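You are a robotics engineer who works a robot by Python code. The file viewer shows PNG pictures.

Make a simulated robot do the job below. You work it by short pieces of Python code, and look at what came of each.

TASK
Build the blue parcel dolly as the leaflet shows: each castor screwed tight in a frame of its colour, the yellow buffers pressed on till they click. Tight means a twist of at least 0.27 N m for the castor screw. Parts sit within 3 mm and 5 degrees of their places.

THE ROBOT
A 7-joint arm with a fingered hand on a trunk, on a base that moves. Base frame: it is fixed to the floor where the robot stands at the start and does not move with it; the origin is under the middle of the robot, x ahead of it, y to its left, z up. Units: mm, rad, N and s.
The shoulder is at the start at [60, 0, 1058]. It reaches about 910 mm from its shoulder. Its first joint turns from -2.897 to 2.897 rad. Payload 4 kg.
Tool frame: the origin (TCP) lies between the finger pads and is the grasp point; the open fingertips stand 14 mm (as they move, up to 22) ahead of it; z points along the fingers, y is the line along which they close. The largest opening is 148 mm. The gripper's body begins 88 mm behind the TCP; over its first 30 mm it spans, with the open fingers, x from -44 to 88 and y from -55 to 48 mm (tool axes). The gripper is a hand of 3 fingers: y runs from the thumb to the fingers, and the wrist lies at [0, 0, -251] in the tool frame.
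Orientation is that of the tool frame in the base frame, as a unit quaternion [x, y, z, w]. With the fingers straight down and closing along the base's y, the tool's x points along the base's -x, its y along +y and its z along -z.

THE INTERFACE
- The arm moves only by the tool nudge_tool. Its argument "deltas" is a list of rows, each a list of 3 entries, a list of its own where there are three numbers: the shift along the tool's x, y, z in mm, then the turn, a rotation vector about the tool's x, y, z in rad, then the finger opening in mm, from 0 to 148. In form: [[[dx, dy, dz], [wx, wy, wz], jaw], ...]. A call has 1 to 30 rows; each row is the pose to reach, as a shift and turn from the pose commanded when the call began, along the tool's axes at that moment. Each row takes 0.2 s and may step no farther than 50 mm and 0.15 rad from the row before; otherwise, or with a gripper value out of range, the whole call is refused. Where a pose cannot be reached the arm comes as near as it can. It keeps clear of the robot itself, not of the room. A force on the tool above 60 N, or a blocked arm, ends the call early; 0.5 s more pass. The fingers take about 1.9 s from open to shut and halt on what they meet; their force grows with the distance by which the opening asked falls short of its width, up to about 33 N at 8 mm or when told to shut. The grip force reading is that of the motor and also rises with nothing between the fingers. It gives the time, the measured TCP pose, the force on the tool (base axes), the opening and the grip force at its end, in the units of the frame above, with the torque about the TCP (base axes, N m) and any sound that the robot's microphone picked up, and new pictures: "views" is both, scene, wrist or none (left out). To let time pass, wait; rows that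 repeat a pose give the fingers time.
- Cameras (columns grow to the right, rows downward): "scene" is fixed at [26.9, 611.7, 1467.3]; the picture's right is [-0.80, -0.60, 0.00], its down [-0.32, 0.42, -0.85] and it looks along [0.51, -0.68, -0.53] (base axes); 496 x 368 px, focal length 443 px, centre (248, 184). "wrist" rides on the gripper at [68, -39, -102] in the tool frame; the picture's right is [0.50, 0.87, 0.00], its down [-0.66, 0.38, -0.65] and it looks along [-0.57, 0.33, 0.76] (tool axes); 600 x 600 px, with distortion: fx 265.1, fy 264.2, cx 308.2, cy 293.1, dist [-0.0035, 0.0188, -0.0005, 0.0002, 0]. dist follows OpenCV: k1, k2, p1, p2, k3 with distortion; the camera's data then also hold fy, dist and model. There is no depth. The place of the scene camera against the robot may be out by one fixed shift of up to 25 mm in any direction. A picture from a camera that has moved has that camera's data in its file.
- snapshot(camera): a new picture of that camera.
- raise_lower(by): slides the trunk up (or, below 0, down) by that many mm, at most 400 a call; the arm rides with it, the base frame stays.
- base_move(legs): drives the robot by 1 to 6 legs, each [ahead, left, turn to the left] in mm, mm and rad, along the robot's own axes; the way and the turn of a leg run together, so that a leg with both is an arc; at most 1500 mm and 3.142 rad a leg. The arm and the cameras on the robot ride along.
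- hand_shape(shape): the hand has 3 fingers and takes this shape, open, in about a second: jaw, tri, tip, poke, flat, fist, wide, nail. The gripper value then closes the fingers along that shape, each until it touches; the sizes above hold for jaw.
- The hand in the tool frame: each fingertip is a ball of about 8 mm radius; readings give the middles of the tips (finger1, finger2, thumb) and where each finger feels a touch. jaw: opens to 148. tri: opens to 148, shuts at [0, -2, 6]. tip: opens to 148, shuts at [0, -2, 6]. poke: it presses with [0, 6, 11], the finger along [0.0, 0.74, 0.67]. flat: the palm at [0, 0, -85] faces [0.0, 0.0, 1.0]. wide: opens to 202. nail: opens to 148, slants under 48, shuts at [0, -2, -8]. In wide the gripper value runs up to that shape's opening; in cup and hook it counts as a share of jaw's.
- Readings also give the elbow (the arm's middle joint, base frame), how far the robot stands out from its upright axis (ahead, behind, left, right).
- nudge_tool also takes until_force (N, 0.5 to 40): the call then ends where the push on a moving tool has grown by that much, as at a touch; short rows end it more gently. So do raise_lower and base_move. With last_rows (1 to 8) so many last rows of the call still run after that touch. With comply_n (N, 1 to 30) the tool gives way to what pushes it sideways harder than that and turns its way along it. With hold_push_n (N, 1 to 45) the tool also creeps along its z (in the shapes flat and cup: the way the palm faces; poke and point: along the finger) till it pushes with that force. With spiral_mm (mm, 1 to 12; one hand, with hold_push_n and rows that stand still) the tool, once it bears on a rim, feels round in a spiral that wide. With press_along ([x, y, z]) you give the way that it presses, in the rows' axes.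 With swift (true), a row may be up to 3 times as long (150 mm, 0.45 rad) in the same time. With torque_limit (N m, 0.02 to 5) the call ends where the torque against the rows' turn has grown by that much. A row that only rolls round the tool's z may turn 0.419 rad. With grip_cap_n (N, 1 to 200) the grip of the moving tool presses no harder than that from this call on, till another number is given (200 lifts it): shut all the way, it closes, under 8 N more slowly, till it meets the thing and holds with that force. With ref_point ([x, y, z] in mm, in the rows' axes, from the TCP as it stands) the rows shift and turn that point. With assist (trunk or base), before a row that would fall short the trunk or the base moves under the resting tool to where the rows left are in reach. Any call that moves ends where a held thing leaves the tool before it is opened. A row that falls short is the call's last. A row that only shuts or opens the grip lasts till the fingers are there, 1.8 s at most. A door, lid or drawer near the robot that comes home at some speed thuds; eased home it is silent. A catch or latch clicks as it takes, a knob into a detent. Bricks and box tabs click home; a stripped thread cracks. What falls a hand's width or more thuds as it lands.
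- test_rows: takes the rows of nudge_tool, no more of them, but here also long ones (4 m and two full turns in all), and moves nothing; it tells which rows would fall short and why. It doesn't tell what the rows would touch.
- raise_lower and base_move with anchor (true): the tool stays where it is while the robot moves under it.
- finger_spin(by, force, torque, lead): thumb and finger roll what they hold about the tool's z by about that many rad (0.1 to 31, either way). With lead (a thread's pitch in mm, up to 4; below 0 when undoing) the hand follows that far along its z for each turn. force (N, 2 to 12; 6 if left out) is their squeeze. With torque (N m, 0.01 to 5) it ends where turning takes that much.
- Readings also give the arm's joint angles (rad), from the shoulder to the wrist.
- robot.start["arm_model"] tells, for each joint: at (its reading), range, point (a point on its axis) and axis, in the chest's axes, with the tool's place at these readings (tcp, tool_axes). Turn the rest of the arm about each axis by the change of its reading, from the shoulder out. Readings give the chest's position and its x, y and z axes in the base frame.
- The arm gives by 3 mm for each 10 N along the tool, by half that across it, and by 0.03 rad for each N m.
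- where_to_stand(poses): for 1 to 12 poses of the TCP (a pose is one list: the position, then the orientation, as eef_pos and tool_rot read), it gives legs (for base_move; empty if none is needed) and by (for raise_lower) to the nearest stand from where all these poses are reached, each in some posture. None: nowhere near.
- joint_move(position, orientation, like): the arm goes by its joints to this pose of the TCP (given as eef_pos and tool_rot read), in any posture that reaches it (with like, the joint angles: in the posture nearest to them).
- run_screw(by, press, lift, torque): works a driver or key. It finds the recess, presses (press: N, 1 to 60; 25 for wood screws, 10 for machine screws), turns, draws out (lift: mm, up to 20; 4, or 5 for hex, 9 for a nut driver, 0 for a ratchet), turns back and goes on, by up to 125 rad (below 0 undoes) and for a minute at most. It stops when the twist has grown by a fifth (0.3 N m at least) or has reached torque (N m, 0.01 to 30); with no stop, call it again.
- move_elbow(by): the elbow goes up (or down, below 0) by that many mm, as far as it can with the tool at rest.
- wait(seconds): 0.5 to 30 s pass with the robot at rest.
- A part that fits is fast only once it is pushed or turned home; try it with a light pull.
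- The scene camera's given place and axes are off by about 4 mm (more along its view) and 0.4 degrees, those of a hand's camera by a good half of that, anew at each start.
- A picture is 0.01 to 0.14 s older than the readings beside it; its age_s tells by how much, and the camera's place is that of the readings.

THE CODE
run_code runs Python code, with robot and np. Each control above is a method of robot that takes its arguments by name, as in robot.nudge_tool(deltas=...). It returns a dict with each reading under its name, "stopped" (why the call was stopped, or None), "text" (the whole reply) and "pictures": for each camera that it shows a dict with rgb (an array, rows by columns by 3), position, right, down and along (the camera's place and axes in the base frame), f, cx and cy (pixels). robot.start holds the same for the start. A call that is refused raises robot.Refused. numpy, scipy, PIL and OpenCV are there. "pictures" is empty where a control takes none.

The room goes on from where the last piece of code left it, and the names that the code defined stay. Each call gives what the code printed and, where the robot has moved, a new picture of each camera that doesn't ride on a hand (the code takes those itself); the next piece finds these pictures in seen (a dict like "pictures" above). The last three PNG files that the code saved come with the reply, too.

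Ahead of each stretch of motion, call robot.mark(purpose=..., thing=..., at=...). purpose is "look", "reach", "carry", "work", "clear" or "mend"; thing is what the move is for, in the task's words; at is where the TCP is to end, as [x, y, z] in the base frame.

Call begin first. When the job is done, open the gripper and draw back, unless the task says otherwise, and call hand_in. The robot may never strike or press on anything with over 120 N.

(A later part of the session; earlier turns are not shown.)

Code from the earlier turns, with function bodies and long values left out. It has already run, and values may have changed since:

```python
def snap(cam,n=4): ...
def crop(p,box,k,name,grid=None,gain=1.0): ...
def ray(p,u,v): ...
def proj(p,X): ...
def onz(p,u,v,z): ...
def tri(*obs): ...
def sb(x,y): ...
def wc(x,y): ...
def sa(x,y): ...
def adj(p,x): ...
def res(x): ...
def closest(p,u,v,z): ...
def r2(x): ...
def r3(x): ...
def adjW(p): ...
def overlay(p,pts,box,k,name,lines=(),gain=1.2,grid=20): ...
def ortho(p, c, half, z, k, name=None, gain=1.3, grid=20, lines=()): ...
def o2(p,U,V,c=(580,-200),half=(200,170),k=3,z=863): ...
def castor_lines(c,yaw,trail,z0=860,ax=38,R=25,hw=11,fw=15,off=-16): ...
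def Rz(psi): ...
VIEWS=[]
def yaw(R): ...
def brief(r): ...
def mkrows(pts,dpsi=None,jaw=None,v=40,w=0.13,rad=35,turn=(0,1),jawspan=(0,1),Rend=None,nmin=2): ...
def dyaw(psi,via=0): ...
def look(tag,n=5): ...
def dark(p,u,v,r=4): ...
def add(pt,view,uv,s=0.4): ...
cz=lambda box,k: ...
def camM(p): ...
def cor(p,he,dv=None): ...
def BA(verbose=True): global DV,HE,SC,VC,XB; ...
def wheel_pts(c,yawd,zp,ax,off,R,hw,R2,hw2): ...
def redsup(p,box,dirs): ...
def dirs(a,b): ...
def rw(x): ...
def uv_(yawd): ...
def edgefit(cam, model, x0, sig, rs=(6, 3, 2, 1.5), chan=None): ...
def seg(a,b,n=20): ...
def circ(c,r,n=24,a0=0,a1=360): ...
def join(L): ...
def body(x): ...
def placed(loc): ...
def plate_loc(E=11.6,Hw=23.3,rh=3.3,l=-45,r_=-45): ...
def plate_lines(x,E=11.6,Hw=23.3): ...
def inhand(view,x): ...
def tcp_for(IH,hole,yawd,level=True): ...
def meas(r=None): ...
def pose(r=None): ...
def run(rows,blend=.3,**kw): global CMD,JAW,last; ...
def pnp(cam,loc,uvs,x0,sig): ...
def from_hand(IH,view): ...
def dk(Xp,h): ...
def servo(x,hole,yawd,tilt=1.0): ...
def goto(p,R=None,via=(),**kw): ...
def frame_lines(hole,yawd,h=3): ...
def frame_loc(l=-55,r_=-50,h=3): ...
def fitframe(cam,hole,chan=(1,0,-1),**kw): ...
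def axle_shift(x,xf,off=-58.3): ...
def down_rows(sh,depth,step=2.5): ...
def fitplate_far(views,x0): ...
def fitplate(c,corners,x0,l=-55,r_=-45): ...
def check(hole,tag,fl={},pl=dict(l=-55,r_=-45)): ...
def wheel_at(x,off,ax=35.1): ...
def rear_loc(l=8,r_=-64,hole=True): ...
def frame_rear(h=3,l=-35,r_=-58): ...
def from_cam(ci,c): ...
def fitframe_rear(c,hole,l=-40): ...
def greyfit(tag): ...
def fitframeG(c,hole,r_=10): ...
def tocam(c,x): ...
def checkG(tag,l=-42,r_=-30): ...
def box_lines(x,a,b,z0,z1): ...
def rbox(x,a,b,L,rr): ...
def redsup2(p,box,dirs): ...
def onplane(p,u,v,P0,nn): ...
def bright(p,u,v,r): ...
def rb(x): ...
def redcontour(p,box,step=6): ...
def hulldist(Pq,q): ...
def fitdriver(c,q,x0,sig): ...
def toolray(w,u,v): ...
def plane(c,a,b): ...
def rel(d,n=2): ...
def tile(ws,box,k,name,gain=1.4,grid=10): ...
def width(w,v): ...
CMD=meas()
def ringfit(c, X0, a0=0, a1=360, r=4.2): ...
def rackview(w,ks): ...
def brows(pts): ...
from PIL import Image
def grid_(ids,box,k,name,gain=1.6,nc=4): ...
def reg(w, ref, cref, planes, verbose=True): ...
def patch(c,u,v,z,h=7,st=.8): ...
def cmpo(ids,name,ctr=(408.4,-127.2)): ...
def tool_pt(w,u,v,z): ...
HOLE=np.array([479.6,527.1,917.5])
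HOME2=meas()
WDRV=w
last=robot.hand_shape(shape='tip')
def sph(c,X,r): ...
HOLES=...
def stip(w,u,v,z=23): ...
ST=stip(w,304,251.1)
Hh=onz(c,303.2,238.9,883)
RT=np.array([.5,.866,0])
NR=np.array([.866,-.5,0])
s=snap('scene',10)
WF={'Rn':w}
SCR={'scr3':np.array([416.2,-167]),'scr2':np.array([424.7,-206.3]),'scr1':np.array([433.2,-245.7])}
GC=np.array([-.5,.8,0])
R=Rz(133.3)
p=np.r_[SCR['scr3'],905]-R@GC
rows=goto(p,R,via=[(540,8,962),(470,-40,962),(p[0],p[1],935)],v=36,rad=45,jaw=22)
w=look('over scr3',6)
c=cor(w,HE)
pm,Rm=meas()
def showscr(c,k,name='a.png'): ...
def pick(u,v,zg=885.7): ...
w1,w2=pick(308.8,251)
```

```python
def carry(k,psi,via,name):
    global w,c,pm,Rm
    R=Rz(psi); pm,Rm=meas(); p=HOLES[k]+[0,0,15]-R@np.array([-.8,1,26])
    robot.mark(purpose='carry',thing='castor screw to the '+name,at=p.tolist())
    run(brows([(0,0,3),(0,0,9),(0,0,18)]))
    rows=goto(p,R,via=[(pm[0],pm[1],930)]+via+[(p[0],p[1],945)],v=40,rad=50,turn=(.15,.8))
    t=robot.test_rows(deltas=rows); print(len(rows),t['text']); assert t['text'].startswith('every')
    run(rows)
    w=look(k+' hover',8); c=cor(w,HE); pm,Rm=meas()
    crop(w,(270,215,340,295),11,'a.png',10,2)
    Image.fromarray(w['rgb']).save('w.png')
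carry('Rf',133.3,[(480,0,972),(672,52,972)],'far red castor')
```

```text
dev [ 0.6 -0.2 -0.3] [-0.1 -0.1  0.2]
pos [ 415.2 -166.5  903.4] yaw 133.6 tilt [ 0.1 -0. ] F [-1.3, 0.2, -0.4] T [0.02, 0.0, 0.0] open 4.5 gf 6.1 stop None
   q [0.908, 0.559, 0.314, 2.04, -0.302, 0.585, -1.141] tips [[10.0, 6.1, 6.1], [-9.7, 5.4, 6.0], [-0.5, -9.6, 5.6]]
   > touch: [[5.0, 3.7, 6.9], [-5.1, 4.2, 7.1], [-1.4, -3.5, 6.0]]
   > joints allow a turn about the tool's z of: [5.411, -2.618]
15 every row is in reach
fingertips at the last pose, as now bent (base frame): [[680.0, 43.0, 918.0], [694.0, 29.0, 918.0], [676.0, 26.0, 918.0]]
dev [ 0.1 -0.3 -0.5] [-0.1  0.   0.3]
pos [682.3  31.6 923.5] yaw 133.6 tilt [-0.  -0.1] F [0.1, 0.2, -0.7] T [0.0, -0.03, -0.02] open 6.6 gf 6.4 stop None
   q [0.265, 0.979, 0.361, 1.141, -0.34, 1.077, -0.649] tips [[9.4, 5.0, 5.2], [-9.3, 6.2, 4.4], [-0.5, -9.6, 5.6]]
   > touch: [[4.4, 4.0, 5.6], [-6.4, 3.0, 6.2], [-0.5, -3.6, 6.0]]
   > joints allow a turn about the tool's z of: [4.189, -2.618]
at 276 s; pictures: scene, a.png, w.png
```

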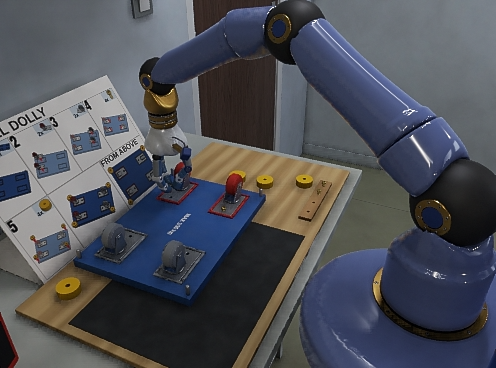

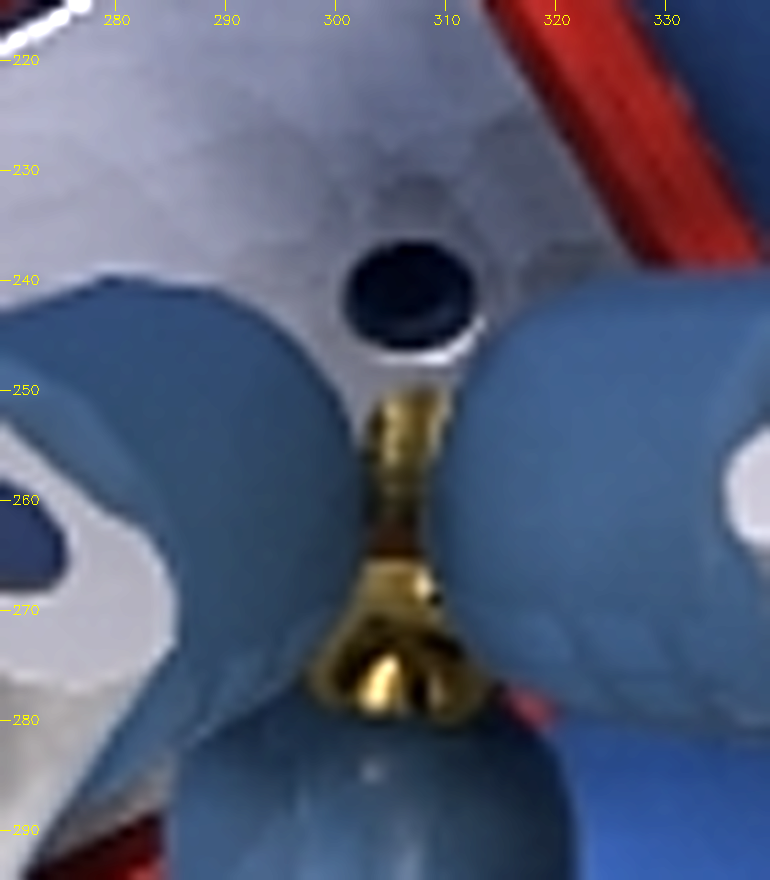

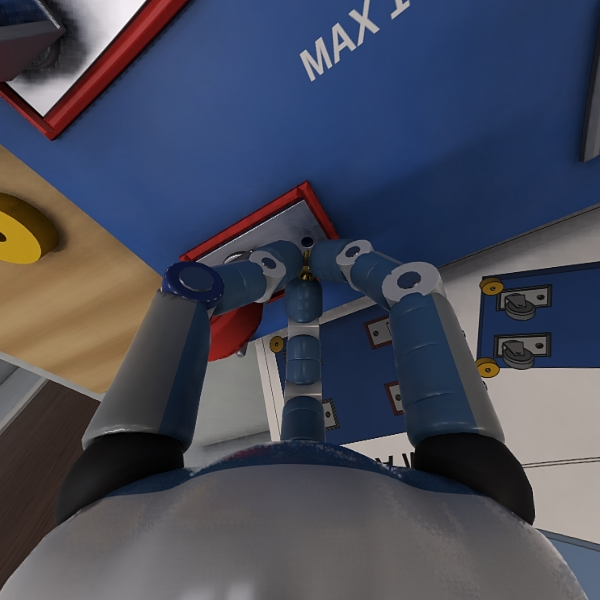

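```python
def near(k,hu,hv,tu,tv,zt=26):
    global w,c,pm,Rm,Hh,ST
    ST=stip(w,tu,tv,zt); Hh=onz(c,hu,hv,883); d=Hh-(pm+Rm@ST); print(ST,Hh,d)
    dz=d[2]+3
    run(brows([(d[0]*a,d[1]*a,dz*b) for a,b in [(.7,.3),(1,.75),(1,1)]]))
    w=look(k+' near',8); c=cor(w,HE); pm,Rm=meas()
    crop(w,(280,230,330,285),15,'a.png',5,2.4)
robot.mark(purpose='carry',thing='castor screw into the far red castor',at=[pm[0],pm[1],901])
near('Rf',307.1,242,307.3,249.7)
```

```text
[ 0.2  1.6 26. ] [683.   33.1 883. ] [ -0.3   0.3 -14.5]
dev [ 0.9  1.1 -0.4] [ 0.  -0.   0.2]
pos [682.9  33.2 912. ] yaw 133.6 tilt [0. 0.] F [0.3, 0.1, -0.4] T [0.05, 0.02, 0.05] open 6.3 gf 6.2 stop None
   q [0.264, 0.998, 0.356, 1.141, -0.344, 1.058, -0.648] tips [[10.9, 5.4, 4.7], [-11.6, 5.8, 5.6], [-0.5, -9.6, 5.6]]
   > touch: [[3.4, 3.6, 6.1], [-5.2, 4.4, 5.9], [0.0, -3.6, 6.3]]
   > joints allow a turn about the tool's z of: [4.189, -2.618]
at 277 s; pictures: scene, a.png
```

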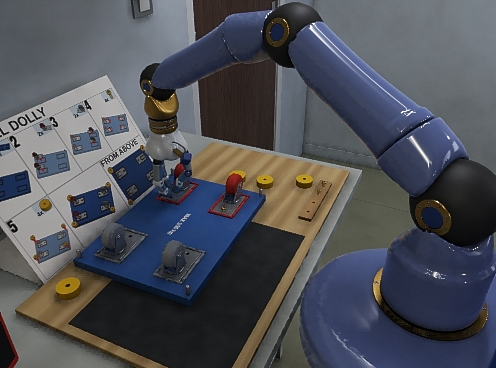

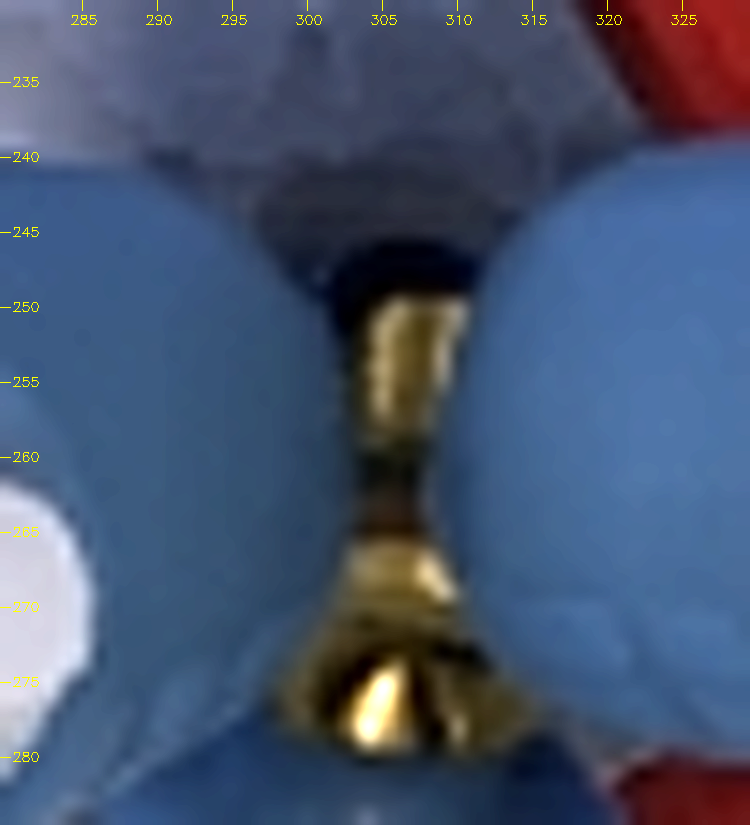

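```python
def insert(right,nearer,zend=901):
    global w,c,pm,Rm
    d=Rm@(right*RT+nearer*NR); D=pm[2]-zend
    zs=np.linspace(0,D,7)[1:]
    run(brows([(d[0],d[1],-z) for z in zs]),until_force=2.5)
    w=look('in',5); c=cor(w,HE); pm,Rm=meas()
    crop(w,(280,230,330,285),12,'a.png',5,2.6)
insert(-.4,-.2)
```

```text
dev [ 1.1 -0.8  0.4] [ 0.  -0.   0.1]
pos [683.4  31.2 901.6] yaw 133.6 tilt [0. 0.] F [-0.4, 0.8, -0.1] T [0.02, -0.01, -0.01] open 5.9 gf 5.8 stop None
   q [0.262, 1.014, 0.353, 1.147, -0.347, 1.037, -0.648] tips [[9.4, 6.3, 6.6], [-10.0, 6.4, 5.7], [-0.5, -9.6, 5.6]]
   > touch: [[5.6, 3.6, 5.8], [-5.4, 4.1, 6.4], [-0.1, -3.3, 6.1]]
   > joints allow a turn about the tool's z of: [4.189, -2.618]
at 279 s; pictures: scene, a.png
```

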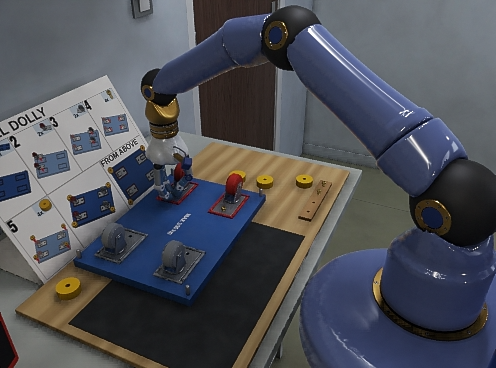

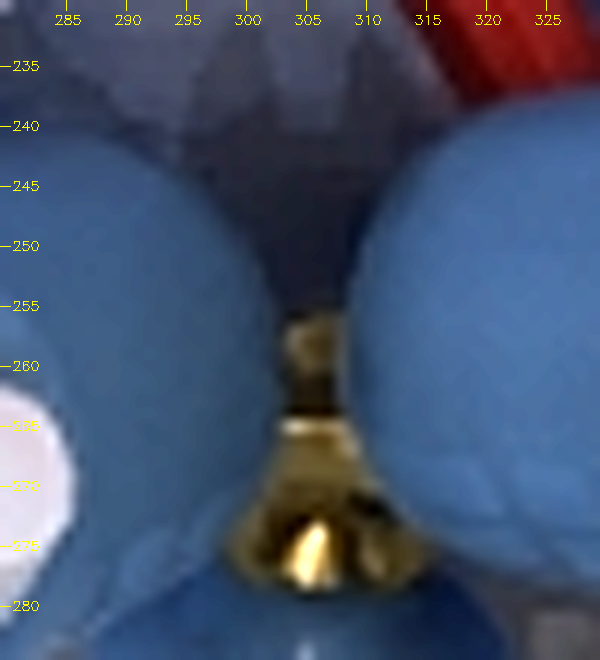

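```python
def release():
    pm,Rm=meas()
    robot.mark(purpose='clear',thing='castor screw',at=[pm[0],pm[1],925])
    rows=brows([(0,0,0),(0,0,1),(0,0,8),(0,0,22)])
    for r,j in zip(rows,[15,21,22,22]): r[2]=j
    run(rows)
    return look('free',5)
def toscr(k,psi,via):
    global w,c,pm,Rm
    R=Rz(psi); p=np.r_[SCR[k],905]-R@GC
    robot.mark(purpose='reach',thing='castor screw',at=[p[0],p[1],885.5])
    rows=goto(p,R,via=via+[(p[0],p[1],935)],v=42,rad=50,jaw=22,turn=(.2,.85))
    t=robot.test_rows(deltas=rows); print(len(rows),t['text']); assert t['text'].startswith('every')
    run(rows)
    w=look('over '+k,6); c=cor(w,HE); pm,Rm=meas(); showscr(c,k)
WF['Rf']=release(); crop(WF['Rf'],(270,215,340,295),8,'b.png',10,1.8)
toscr('scr2',193.3,[(678,45,966),(490,10,972)])
```

```text
dev [-0.7  1.3 -1.1] [ 0.  -0.   0.1]
pos [682.   33.  922.3] yaw 133.6 tilt [0. 0.] F [0.0, 0.5, 0.1] T [-0.01, 0.03, -0.02] open 21.5 gf 0.2 stop None
   q [0.264, 0.981, 0.358, 1.141, -0.339, 1.075, -0.651] tips [[17.6, 9.0, 5.8], [-16.1, 8.6, 6.9], [0.4, -19.4, 5.1]]
   > joints allow a turn about the tool's z of: [4.189, -2.618]
15 every row is in reach
fingertips at the last pose, as now bent (base frame): [[405.0, -202.0, 900.0], [437.0, -194.0, 900.0], [428.0, -225.0, 900.0]]
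dev [-0.6 -0.1  0.3] [ 0.1  0.1 -0.4]
pos [ 423.8 -207.3  905.3] yaw -167.1 tilt [-0.1  0.1] F [-0.1, 0.7, -0.2] T [0.0, 0.02, 0.02] open 21.5 gf 0.0 stop None
   q [1.129, 0.67, 0.539, 1.911, -0.515, 0.705, -2.079] tips [[16.5, 9.6, 6.5], [-16.1, 8.6, 6.9], [0.4, -19.4, 5.1]]
   > joints allow a turn about the tool's z of: [6.283, -1.396]
at 284 s; pictures: scene, b.png, a.png
```

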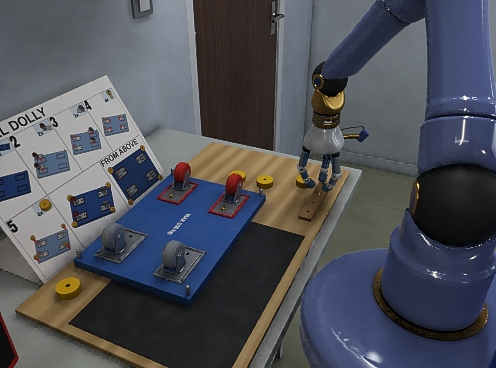

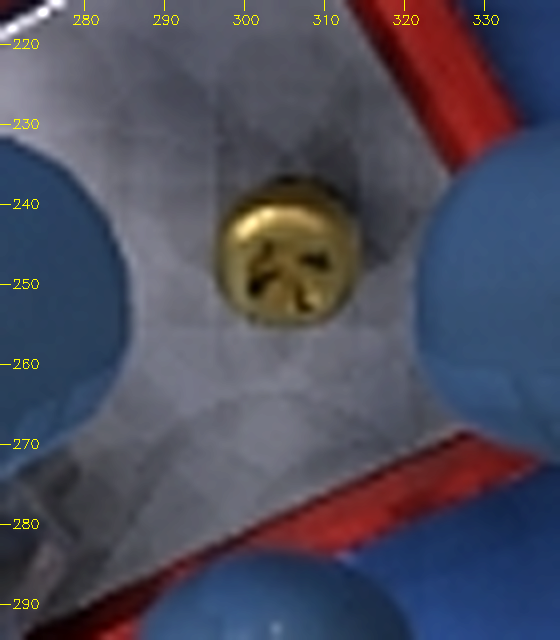

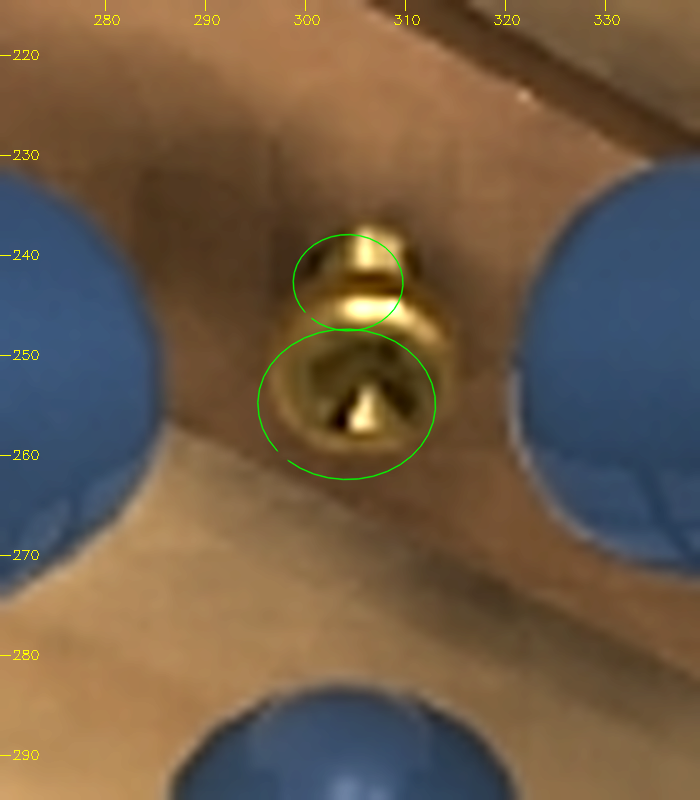

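```python
w1,w2=pick(305.7,252.8)
tile([w1,w2],(275,230,335,300),8,'b.png',2.0)
t=np.array(last['touch']); print(t.mean(0))
assert 3<last['opening']<9.5 and len(t)==3
carry('Gf',193.3,[(460,-40,972),(640,160,975)],'far grey castor')
```

```text
head [ 423.2 -206.5  879.5] d [-0.8 -0.1 -0. ] -19.49499999999989
dev [ 0.   1.9 -0.8] [ 0.1  0.1 -0.3]
pos [ 423.4 -205.4  884.8] yaw -167.1 tilt [-0.1  0.1] F [-0.3, 0.1, -0.6] T [0.02, -0.01, -0.01] open 21.5 gf 0.0 stop None
   q [1.108, 0.709, 0.51, 1.916, -0.545, 0.66, -2.056] tips [[16.5, 9.6, 6.5], [-16.1, 8.6, 6.9], [0.4, -19.4, 5.1]]
   > joints allow a turn about the tool's z of: [6.283, -1.396]
dev [ 0.   1.5 -0.6] [ 0.   0.1 -0.2]
pos [ 423.4 -205.3  884.8] yaw -167.1 tilt [-0.1  0.1] F [-0.3, 0.3, -0.3] T [-0.01, 0.02, -0.01] open 7.6 gf 5.9 stop None
   q [1.108, 0.709, 0.51, 1.916, -0.545, 0.66, -2.056] tips [[9.1, 6.3, 5.3], [-8.4, 4.8, 6.0], [0.1, -12.0, 6.3]]
   > mean force: [-0.02, 0.06, 0.65]
   > touch: [[5.3, 1.7, 6.6], [-4.4, 1.9, 5.5], [0.1, -6.1, 6.3]]
   > joints allow a turn about the tool's z of: [6.283, -1.396]
[ 0.3 -0.8  6.1]
dev [-0.7  0.2  0.7] [ 0.   0.  -0.2]
pos [ 422.7 -206.1  903.9] yaw -167.1 tilt [-0.1  0.1] F [-0.9, 0.6, 0.5] T [0.02, -0.03, 0.02] open 7.5 gf 6.0 stop None
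   q [1.131, 0.667, 0.536, 1.92, -0.517, 0.696, -2.077] tips [[8.9, 6.1, 6.4], [-9.4, 4.9, 5.8], [0.1, -12.0, 6.3]]
   > touch: [[4.5, 2.0, 6.1], [-4.4, 1.6, 5.9], [0.5, -7.3, 6.6]]
   > joints allow a turn about the tool's z of: [6.283, -1.396]
18 every row is in reach
fingertips at the last pose, as now bent (base frame): [[634.0, 190.0, 918.0], [651.0, 193.0, 918.0], [647.0, 174.0, 918.0]]
dev [-0.7 -0.4 -1.1] [-0.1  0.1  0. ]
pos [644.8 185.4 922.9] yaw -166.7 tilt [-0.1 -0.1] F [0.4, 0.2, 0.9] T [-0.05, 0.01, 0.0] open 8.5 gf 6.5 stop None
   q [0.143, 0.937, 0.574, 1.321, -0.534, 1.038, -1.288] tips [[9.9, 4.1, 5.1], [-8.8, 4.1, 4.9], [-0.2, -10.8, 5.1]]
   > touch: [[5.4, 1.9, 5.6], [-3.7, 1.7, 5.7], [0.6, -6.3, 5.3]]
   > joints allow a turn about the tool's z of: [5.061, -1.92]
at 292 s; pictures: scene, b.png, a.png, w.png
```

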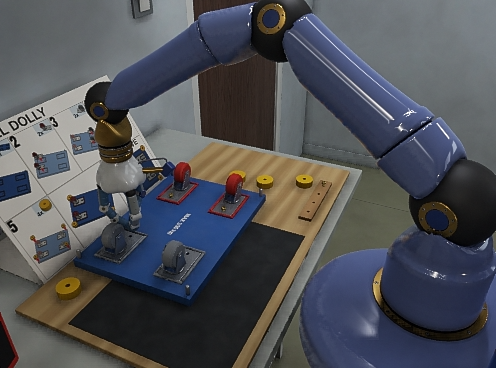

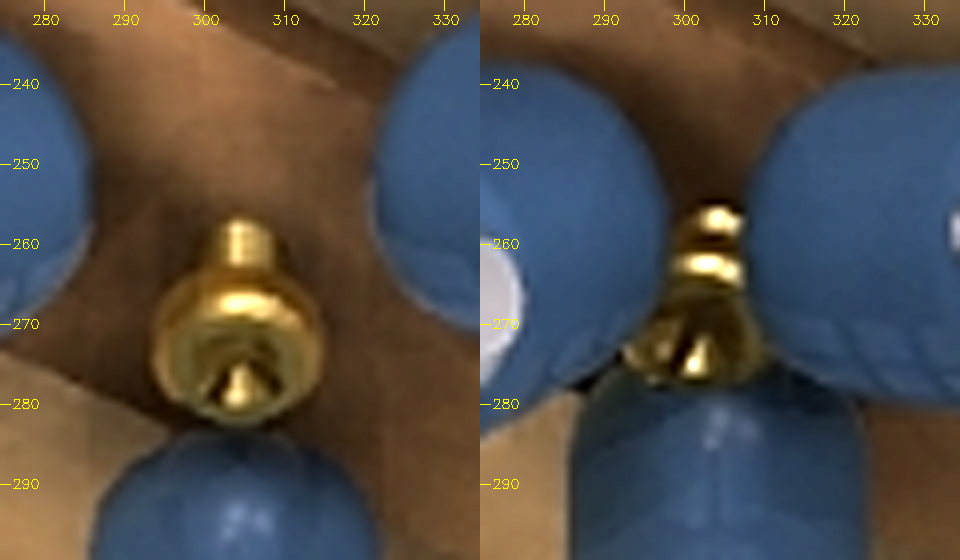

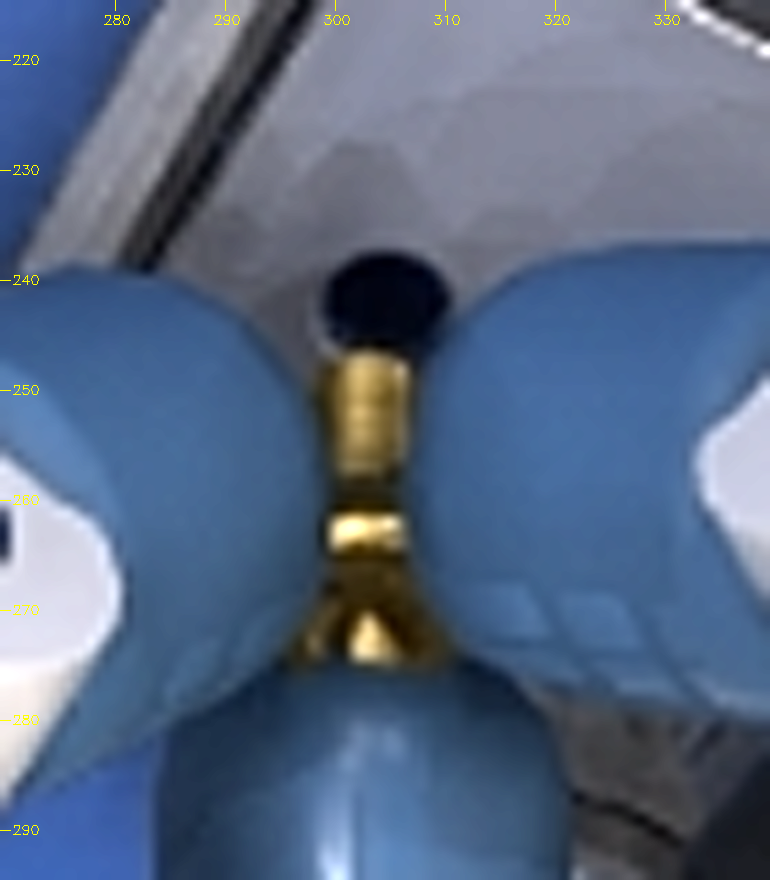

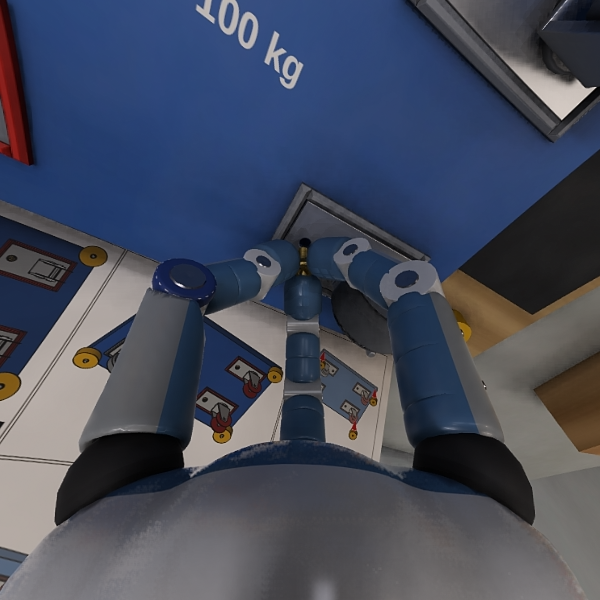

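```python
robot.mark(purpose='carry',thing='castor screw into the far grey castor',at=[pm[0],pm[1],901])
near('Gf',304.4,242.6,302.7,246,25.5)
```

```text
[ 1.2 -1.9 25.5] [646.5 186.2 883. ] [  2.5   3.  -14.4]
dev [-0.9 -0.7 -0.2] [0.  0.1 0. ]
pos [646.9 188.  912.1] yaw -166.7 tilt [-0.1 -0. ] F [0.4, 1.0, -0.7] T [-0.02, 0.0, -0.03] open 8.5 gf 5.5 stop None
   q [0.131, 0.963, 0.565, 1.307, -0.543, 1.025, -1.283] tips [[9.9, 4.1, 5.1], [-8.8, 4.1, 4.9], [-0.2, -10.8, 5.1]]
   > touch: [[5.3, 1.7, 5.8], [-4.1, 1.7, 6.6], [-0.2, -5.9, 6.5]]
   > joints allow a turn about the tool's z of: [5.061, -1.92]
at 293 s; pictures: scene, a.png
```

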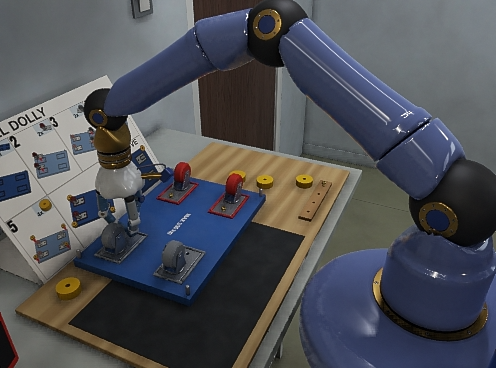

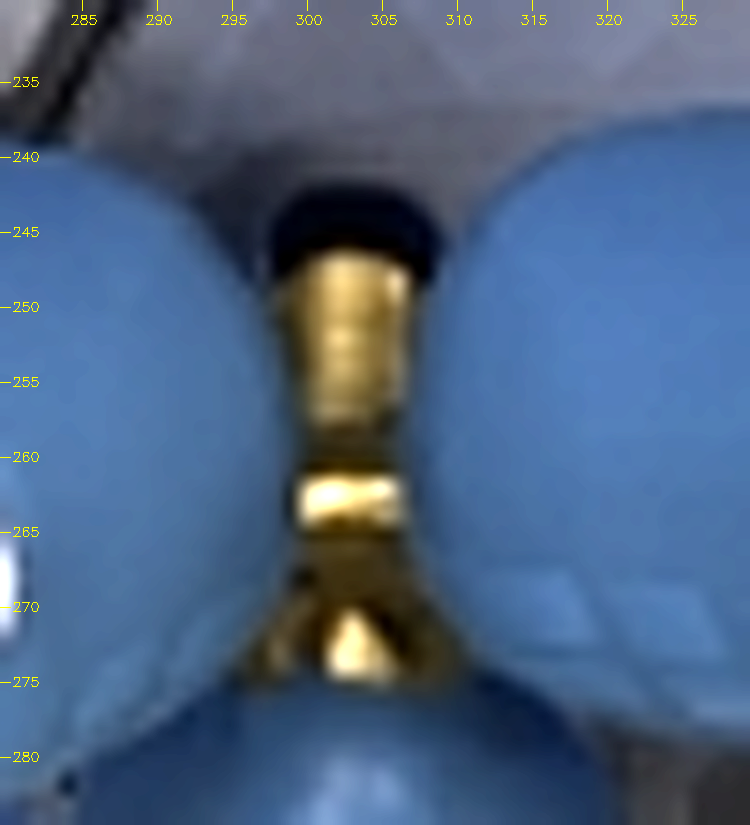

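```python
insert(.1,0)
if last['stopped'] is None:
    WF['Gf']=release(); crop(WF['Gf'],(270,215,340,295),8,'b.png',10,1.8)
    toscr('scr1',193.3,[(640,172,966),(460,-50,972)])
```

```text
dev [-0.7  1.3  2.4] [-0.1  0.   0. ]
pos [646.8 189.9 903.5] yaw -166.7 tilt [-0.1 -0.1] F [-1.7, -0.7, -0.6] T [0.01, -0.01, -0.04] open 7.7 gf 5.8 stop None
   q [0.126, 0.979, 0.559, 1.311, -0.548, 1.005, -1.278] tips [[9.6, 4.7, 6.2], [-8.6, 4.0, 5.5], [-0.2, -10.8, 5.1]]
   > touch: [[4.2, 1.5, 5.7], [-3.4, 2.6, 5.7], [0.0, -5.9, 5.9]]
   > joints allow a turn about the tool's z of: [5.061, -1.92]
dev [-0.4 -0.4 -1.5] [-0.1  0.   0. ]
pos [646.9 188.6 922.3] yaw -166.7 tilt [-0.1 -0.1] F [-0.2, 0.5, 0.3] T [-0.01, -0.01, 0.05] open 22.9 gf 0.1 stop None
   q [0.131, 0.944, 0.571, 1.307, -0.532, 1.042, -1.285] tips [[16.2, 9.2, 6.7], [-16.1, 9.2, 5.9], [-0.3, -19.1, 6.3]]
   > joints allow a turn about the tool's z of: [5.061, -1.92]
18 every row is in reach
fingertips at the last pose, as now bent (base frame): [[415.0, -242.0, 899.0], [446.0, -234.0, 899.0], [437.0, -265.0, 899.0]]
dev [ 1.  -1.6 -1.2] [ 0.  -0.1  0.1]
pos [ 433.9 -248.2  903.8] yaw -166.6 tilt [0.1 0. ] F [-0.6, 0.4, 0.1] T [-0.01, 0.01, -0.01] open 22.9 gf 0.1 stop None
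   q [1.171, 0.744, 0.553, 1.773, -0.531, 0.777, -2.154] tips [[16.2, 9.2, 6.7], [-16.1, 9.2, 5.9], [-0.3, -19.1, 6.3]]
   > joints allow a turn about the tool's z of: [6.283, -1.222]
at 300 s; pictures: scene, b.png, a.png
```

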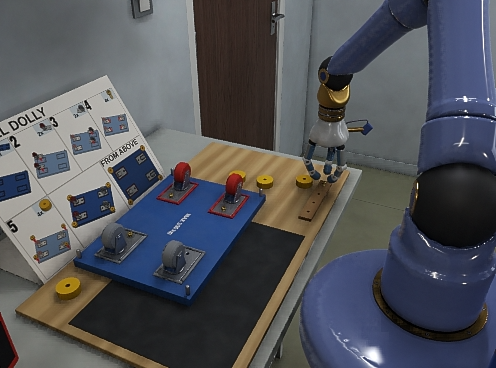

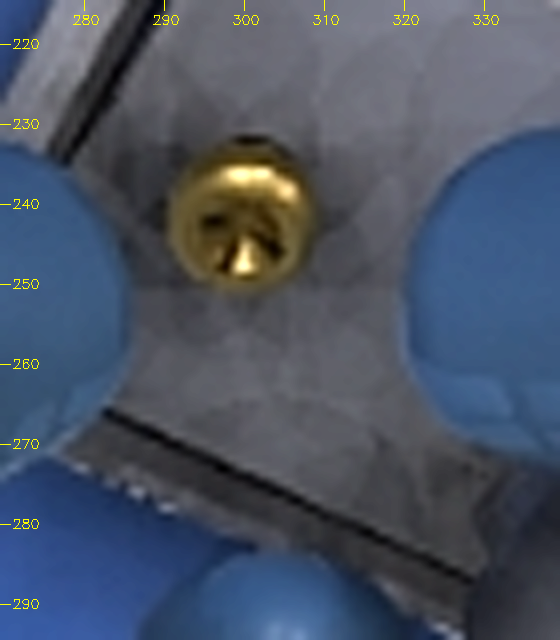

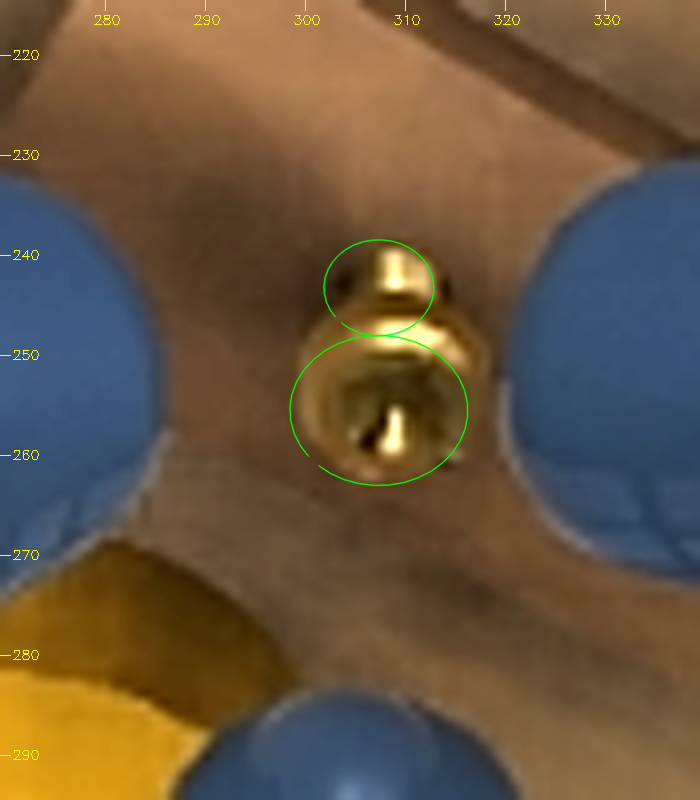

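```python
JAW=18
w1,w2=pick(308.8,255.2,886)
tile([w1,w2],(275,230,335,300),8,'b.png',2.0)
t=np.array(last['touch']); print(t.mean(0))
assert 3<last['opening']<9.5 and len(t)==3
carry('Gn',193.3,[(445,-90,970),(505,125,970)],'near grey castor')
```

```text
head [ 432.7 -245.1  879.5] d [-1.6  2.2 -0. ] -18.220000000000027
dev [0.5 0.1 0.9] [-0.1 -0.1 -0. ]
pos [ 432.1 -244.8  887.3] yaw -166.7 tilt [ 0.1 -0.1] F [-0.4, -0.8, 0.3] T [0.01, 0.0, 0.01] open 17.6 gf 0.1 stop None
   q [1.155, 0.77, 0.531, 1.787, -0.552, 0.735, -2.135] tips [[15.0, 8.7, 5.4], [-13.7, 8.7, 5.7], [0.7, -17.5, 6.2]]
   > joints allow a turn about the tool's z of: [6.283, -1.222]
dev [ 0.2 -0.   0.7] [-0.1 -0.1 -0. ]
pos [ 432.  -244.9  887.4] yaw -166.7 tilt [ 0.1 -0.1] F [0.8, 0.2, -1.0] T [0.02, 0.01, 0.04] open 5.7 gf 5.8 stop None
   q [1.157, 0.77, 0.531, 1.787, -0.552, 0.735, -2.135] tips [[10.0, 4.9, 5.4], [-10.1, 5.3, 5.8], [-0.9, -10.2, 6.6]]
   > mean force: [0.38, -0.23, 0.21]
   > touch: [[5.1, 3.4, 5.3], [-5.5, 3.2, 7.4], [-0.3, -5.6, 8.5]]
   > joints allow a turn about the tool's z of: [6.283, -1.222]
[-0.2  0.3  7.1]
dev [ 0.3 -1.4  1.5] [-0.1 -0.  -0. ]
pos [ 432.1 -246.3  906.4] yaw -166.7 tilt [ 0.1 -0.1] F [0.4, -0.3, 0.4] T [0.0, -0.02, 0.01] open 5.8 gf 6.1 stop None
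   q [1.173, 0.735, 0.552, 1.785, -0.531, 0.77, -2.152] tips [[10.0, 4.9, 5.4], [-10.1, 5.3, 5.8], [-0.9, -10.2, 6.6]]
   > touch: [[4.6, 2.7, 5.4], [-5.3, 2.9, 6.2], [-1.0, -5.2, 7.3]]
   > joints allow a turn about the tool's z of: [6.283, -1.222]
16 every row is in reach
fingertips at the last pose, as now bent (base frame): [[502.0, 156.0, 917.0], [522.0, 161.0, 917.0], [515.0, 144.0, 917.0]]
dev [ 0.7  0.6 -2.1] [-0.1 -0.   0. ]
pos [514.9 153.7 921.9] yaw -166.7 tilt [ 0.  -0.1] F [0.6, 0.4, 0.1] T [0.03, 0.01, 0.0] open 6.5 gf 5.8 stop None
   q [0.325, 0.632, 0.628, 1.948, -0.546, 0.735, -1.176] tips [[10.2, 5.5, 5.0], [-10.1, 5.3, 5.8], [-0.9, -10.2, 6.6]]
   > touch: [[4.9, 4.0, 6.8], [-5.2, 2.4, 6.2], [0.3, -3.6, 5.4]]
   > joints allow a turn about the tool's z of: [5.585, -2.269]
at 307 s; pictures: scene, b.png, a.png, w.png
```

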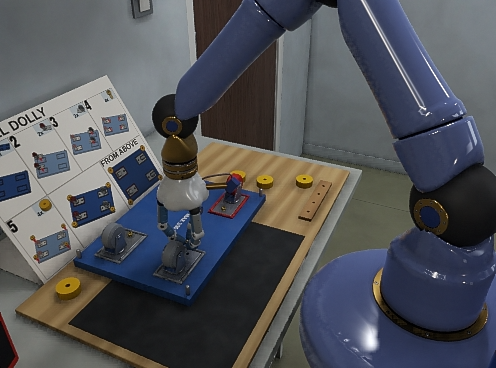

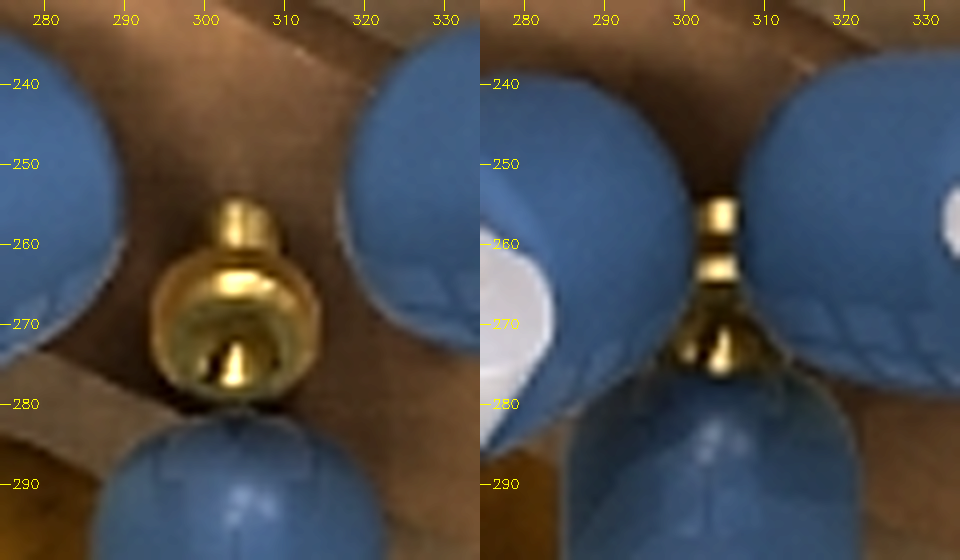

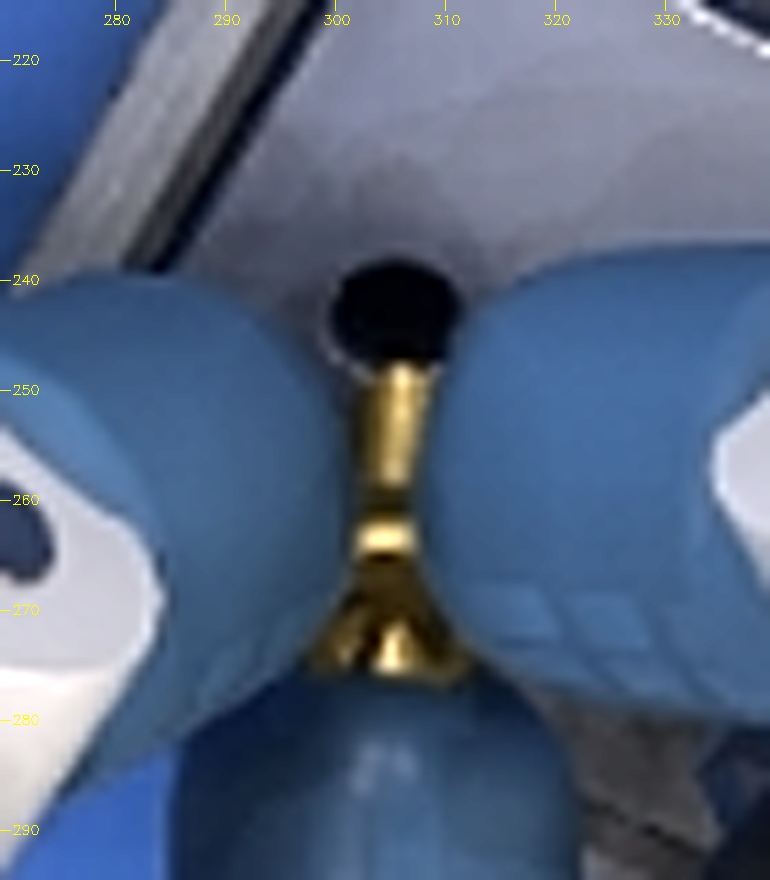

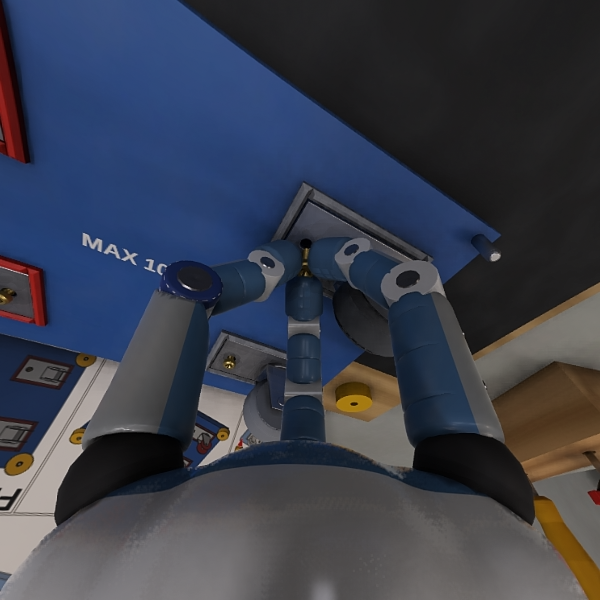

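```python
robot.mark(purpose='carry',thing='castor screw into the near grey castor',at=[pm[0],pm[1],901])
near('Gn',305.3,243.4,305.7,247.1,26.8)
```

```text
[ 0.8  0.2 26.8] [515.4 153.7 883. ] [  1.3  -0.  -12.1]
dev [ 0.1  1.3 -0.5] [-0.1 -0.1  0. ]
pos [515.7 154.6 913.8] yaw -166.7 tilt [ 0.1 -0.1] F [0.0, 0.0, -1.0] T [-0.01, 0.02, 0.03] open 6.5 gf 6.0 stop None
   q [0.311, 0.649, 0.613, 1.946, -0.56, 0.719, -1.164] tips [[10.2, 5.5, 5.0], [-10.1, 5.3, 5.8], [-0.9, -10.2, 6.6]]
   > touch: [[5.1, 3.1, 6.5], [-5.2, 2.3, 5.8], [0.6, -3.8, 6.6]]
   > joints allow a turn about the tool's z of: [5.585, -2.269]
at 308 s; pictures: scene, a.png
```

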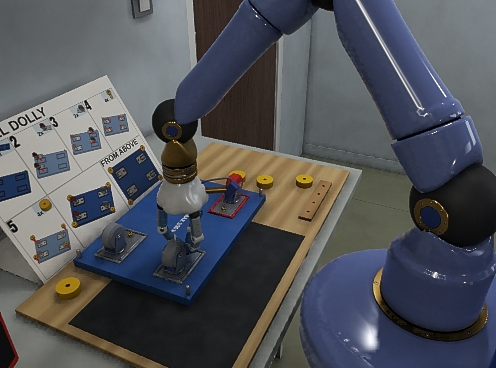

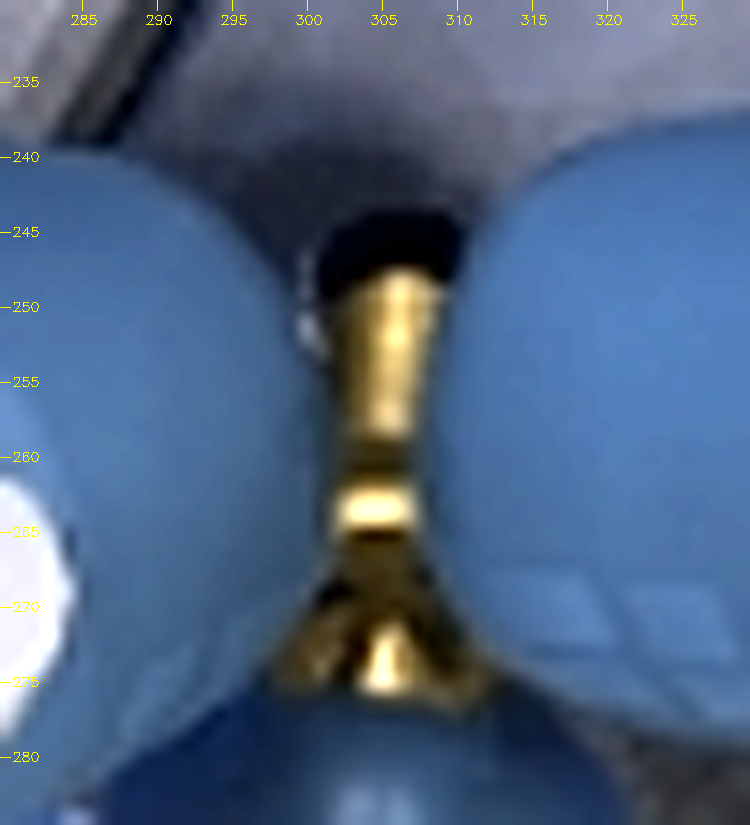

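```python
insert(.2,-.2,902)
if last['stopped'] is None:
    WF['Gn']=release(); crop(WF['Gn'],(270,215,340,295),8,'b.png',10,1.8)
cd=cor(WDRV,HE)
crop(WDRV,(260,150,380,300),7,'a.png',10,1.6)
```

```text
dev [-1.9  0.  -0. ] [-0.  -0.1  0. ]
pos [513.8 154.  902.3] yaw -166.7 tilt [ 0.1 -0.1] F [0.2, -1.0, 0.5] T [0.02, 0.0, -0.02] open 6.5 gf 6.0 stop None
   q [0.295, 0.67, 0.595, 1.951, -0.578, 0.693, -1.148] tips [[10.2, 5.5, 5.0], [-10.1, 5.3, 5.8], [-0.9, -10.2, 6.6]]
   > touch: [[5.1, 2.9, 6.1], [-5.2, 3.1, 5.8], [0.3, -3.7, 6.7]]
   > joints allow a turn about the tool's z of: [5.585, -2.269]
dev [ 0.3  0.6 -1.7] [-0.  -0.1  0. ]
pos [515.4 154.6 922.6] yaw -166.7 tilt [ 0.1 -0.1] F [-0.5, 0.5, -0.5] T [0.02, 0.01, -0.02] open 22.0 gf 0.0 stop None
   q [0.321, 0.63, 0.627, 1.946, -0.543, 0.737, -1.178] tips [[16.3, 8.3, 6.3], [-16.5, 10.7, 5.6], [0.2, -19.0, 6.5]]
   > joints allow a turn about the tool's z of: [5.585, -2.269]
at 312 s; pictures: scene, b.png, a.png
```

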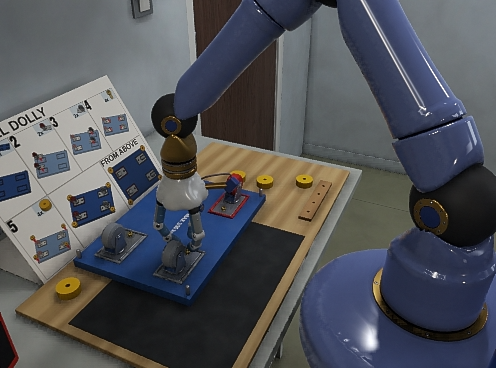

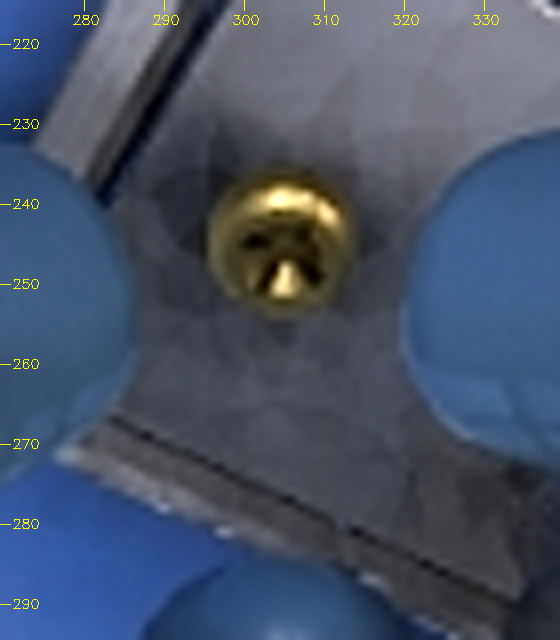

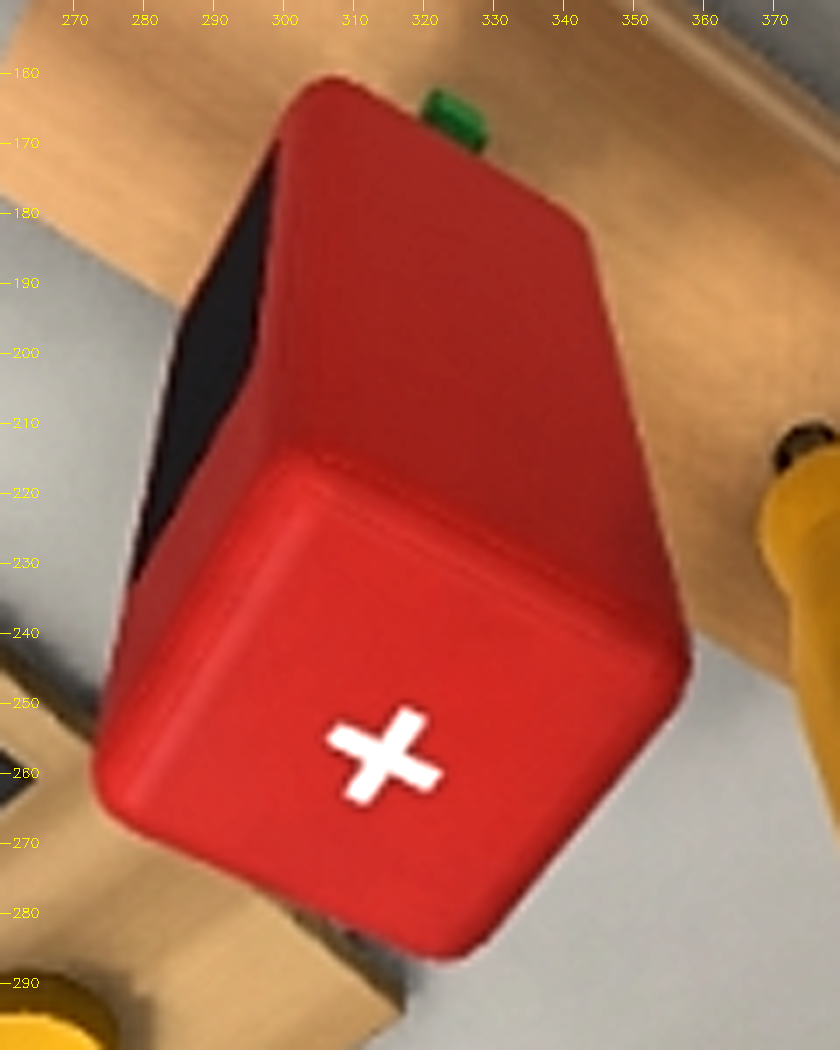

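```python
for z in (1071,1073,1075):
    T=onz(cd,314.4,257.6,z); a=onz(cd,322,261.3,z)-onz(cd,307,254.3,z); b=onz(cd,319,251.2,z)-onz(cd,310,264,z)
    print(T,np.degrees(np.arctan2(a[1],a[0])),np.degrees(np.arctan2(b[1],b[0])),np.linalg.norm(a),np.linalg.norm(b))
wb=[v for v in VIEWS if v['tag']=='driver over block'][-1]; print(onz(cor(wb,HE),312.3,182.3,917.5))
print(HOME2[0])
# model overlay: rounded square prism
def prism(T,B,psi,h0,h1,hw=20.5,rc=5):
    z=(B-T)/np.linalg.norm(B-T); x=Rz(psi)[:,0]; x=x-z*(x@z); x/=np.linalg.norm(x); y=np.cross(z,x); L=[]
    ring=np.vstack([np.c_[sx*(hw-rc)+rc*np.cos(t),sy*(hw-rc)+rc*np.sin(t)] for sx,sy,t in [(1,1,np.linspace(0,np.pi/2,6)),(-1,1,np.linspace(np.pi/2,np.pi,6)),(-1,-1,np.linspace(np.pi,1.5*np.pi,6)),(1,-1,np.linspace(1.5*np.pi,2*np.pi,6))]]); ring=np.vstack([ring,ring[:1]])
    for h in (h0,h1): L.append(T+z*h+ring[:,:1]*x+ring[:,1:]*y)
    return L
T=onz(cd,314.4,257.6,1073)
overlay(cd,[T,HOLE],(260,150,380,300),7,'a.png',lines=prism(T,HOLE,120,4,106),gain=1.6,grid=10)
```

```text
[ 484.4  522.5 1071. ] 31.237308702732438 120.03120797293293 10.517286183471015 10.684642416716857
[ 483.3  523.1 1073. ] 31.23730870273243 120.03120797293288 10.363147079314864 10.528050575284436
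[ 482.1  523.7 1075. ] 31.23730870273226 120.03120797293258 10.209007975158759 10.371458733851984
[479.8 526.5 917.5]
[475.4 522.7 986.2]
at 312 s; pictures: a.png
```

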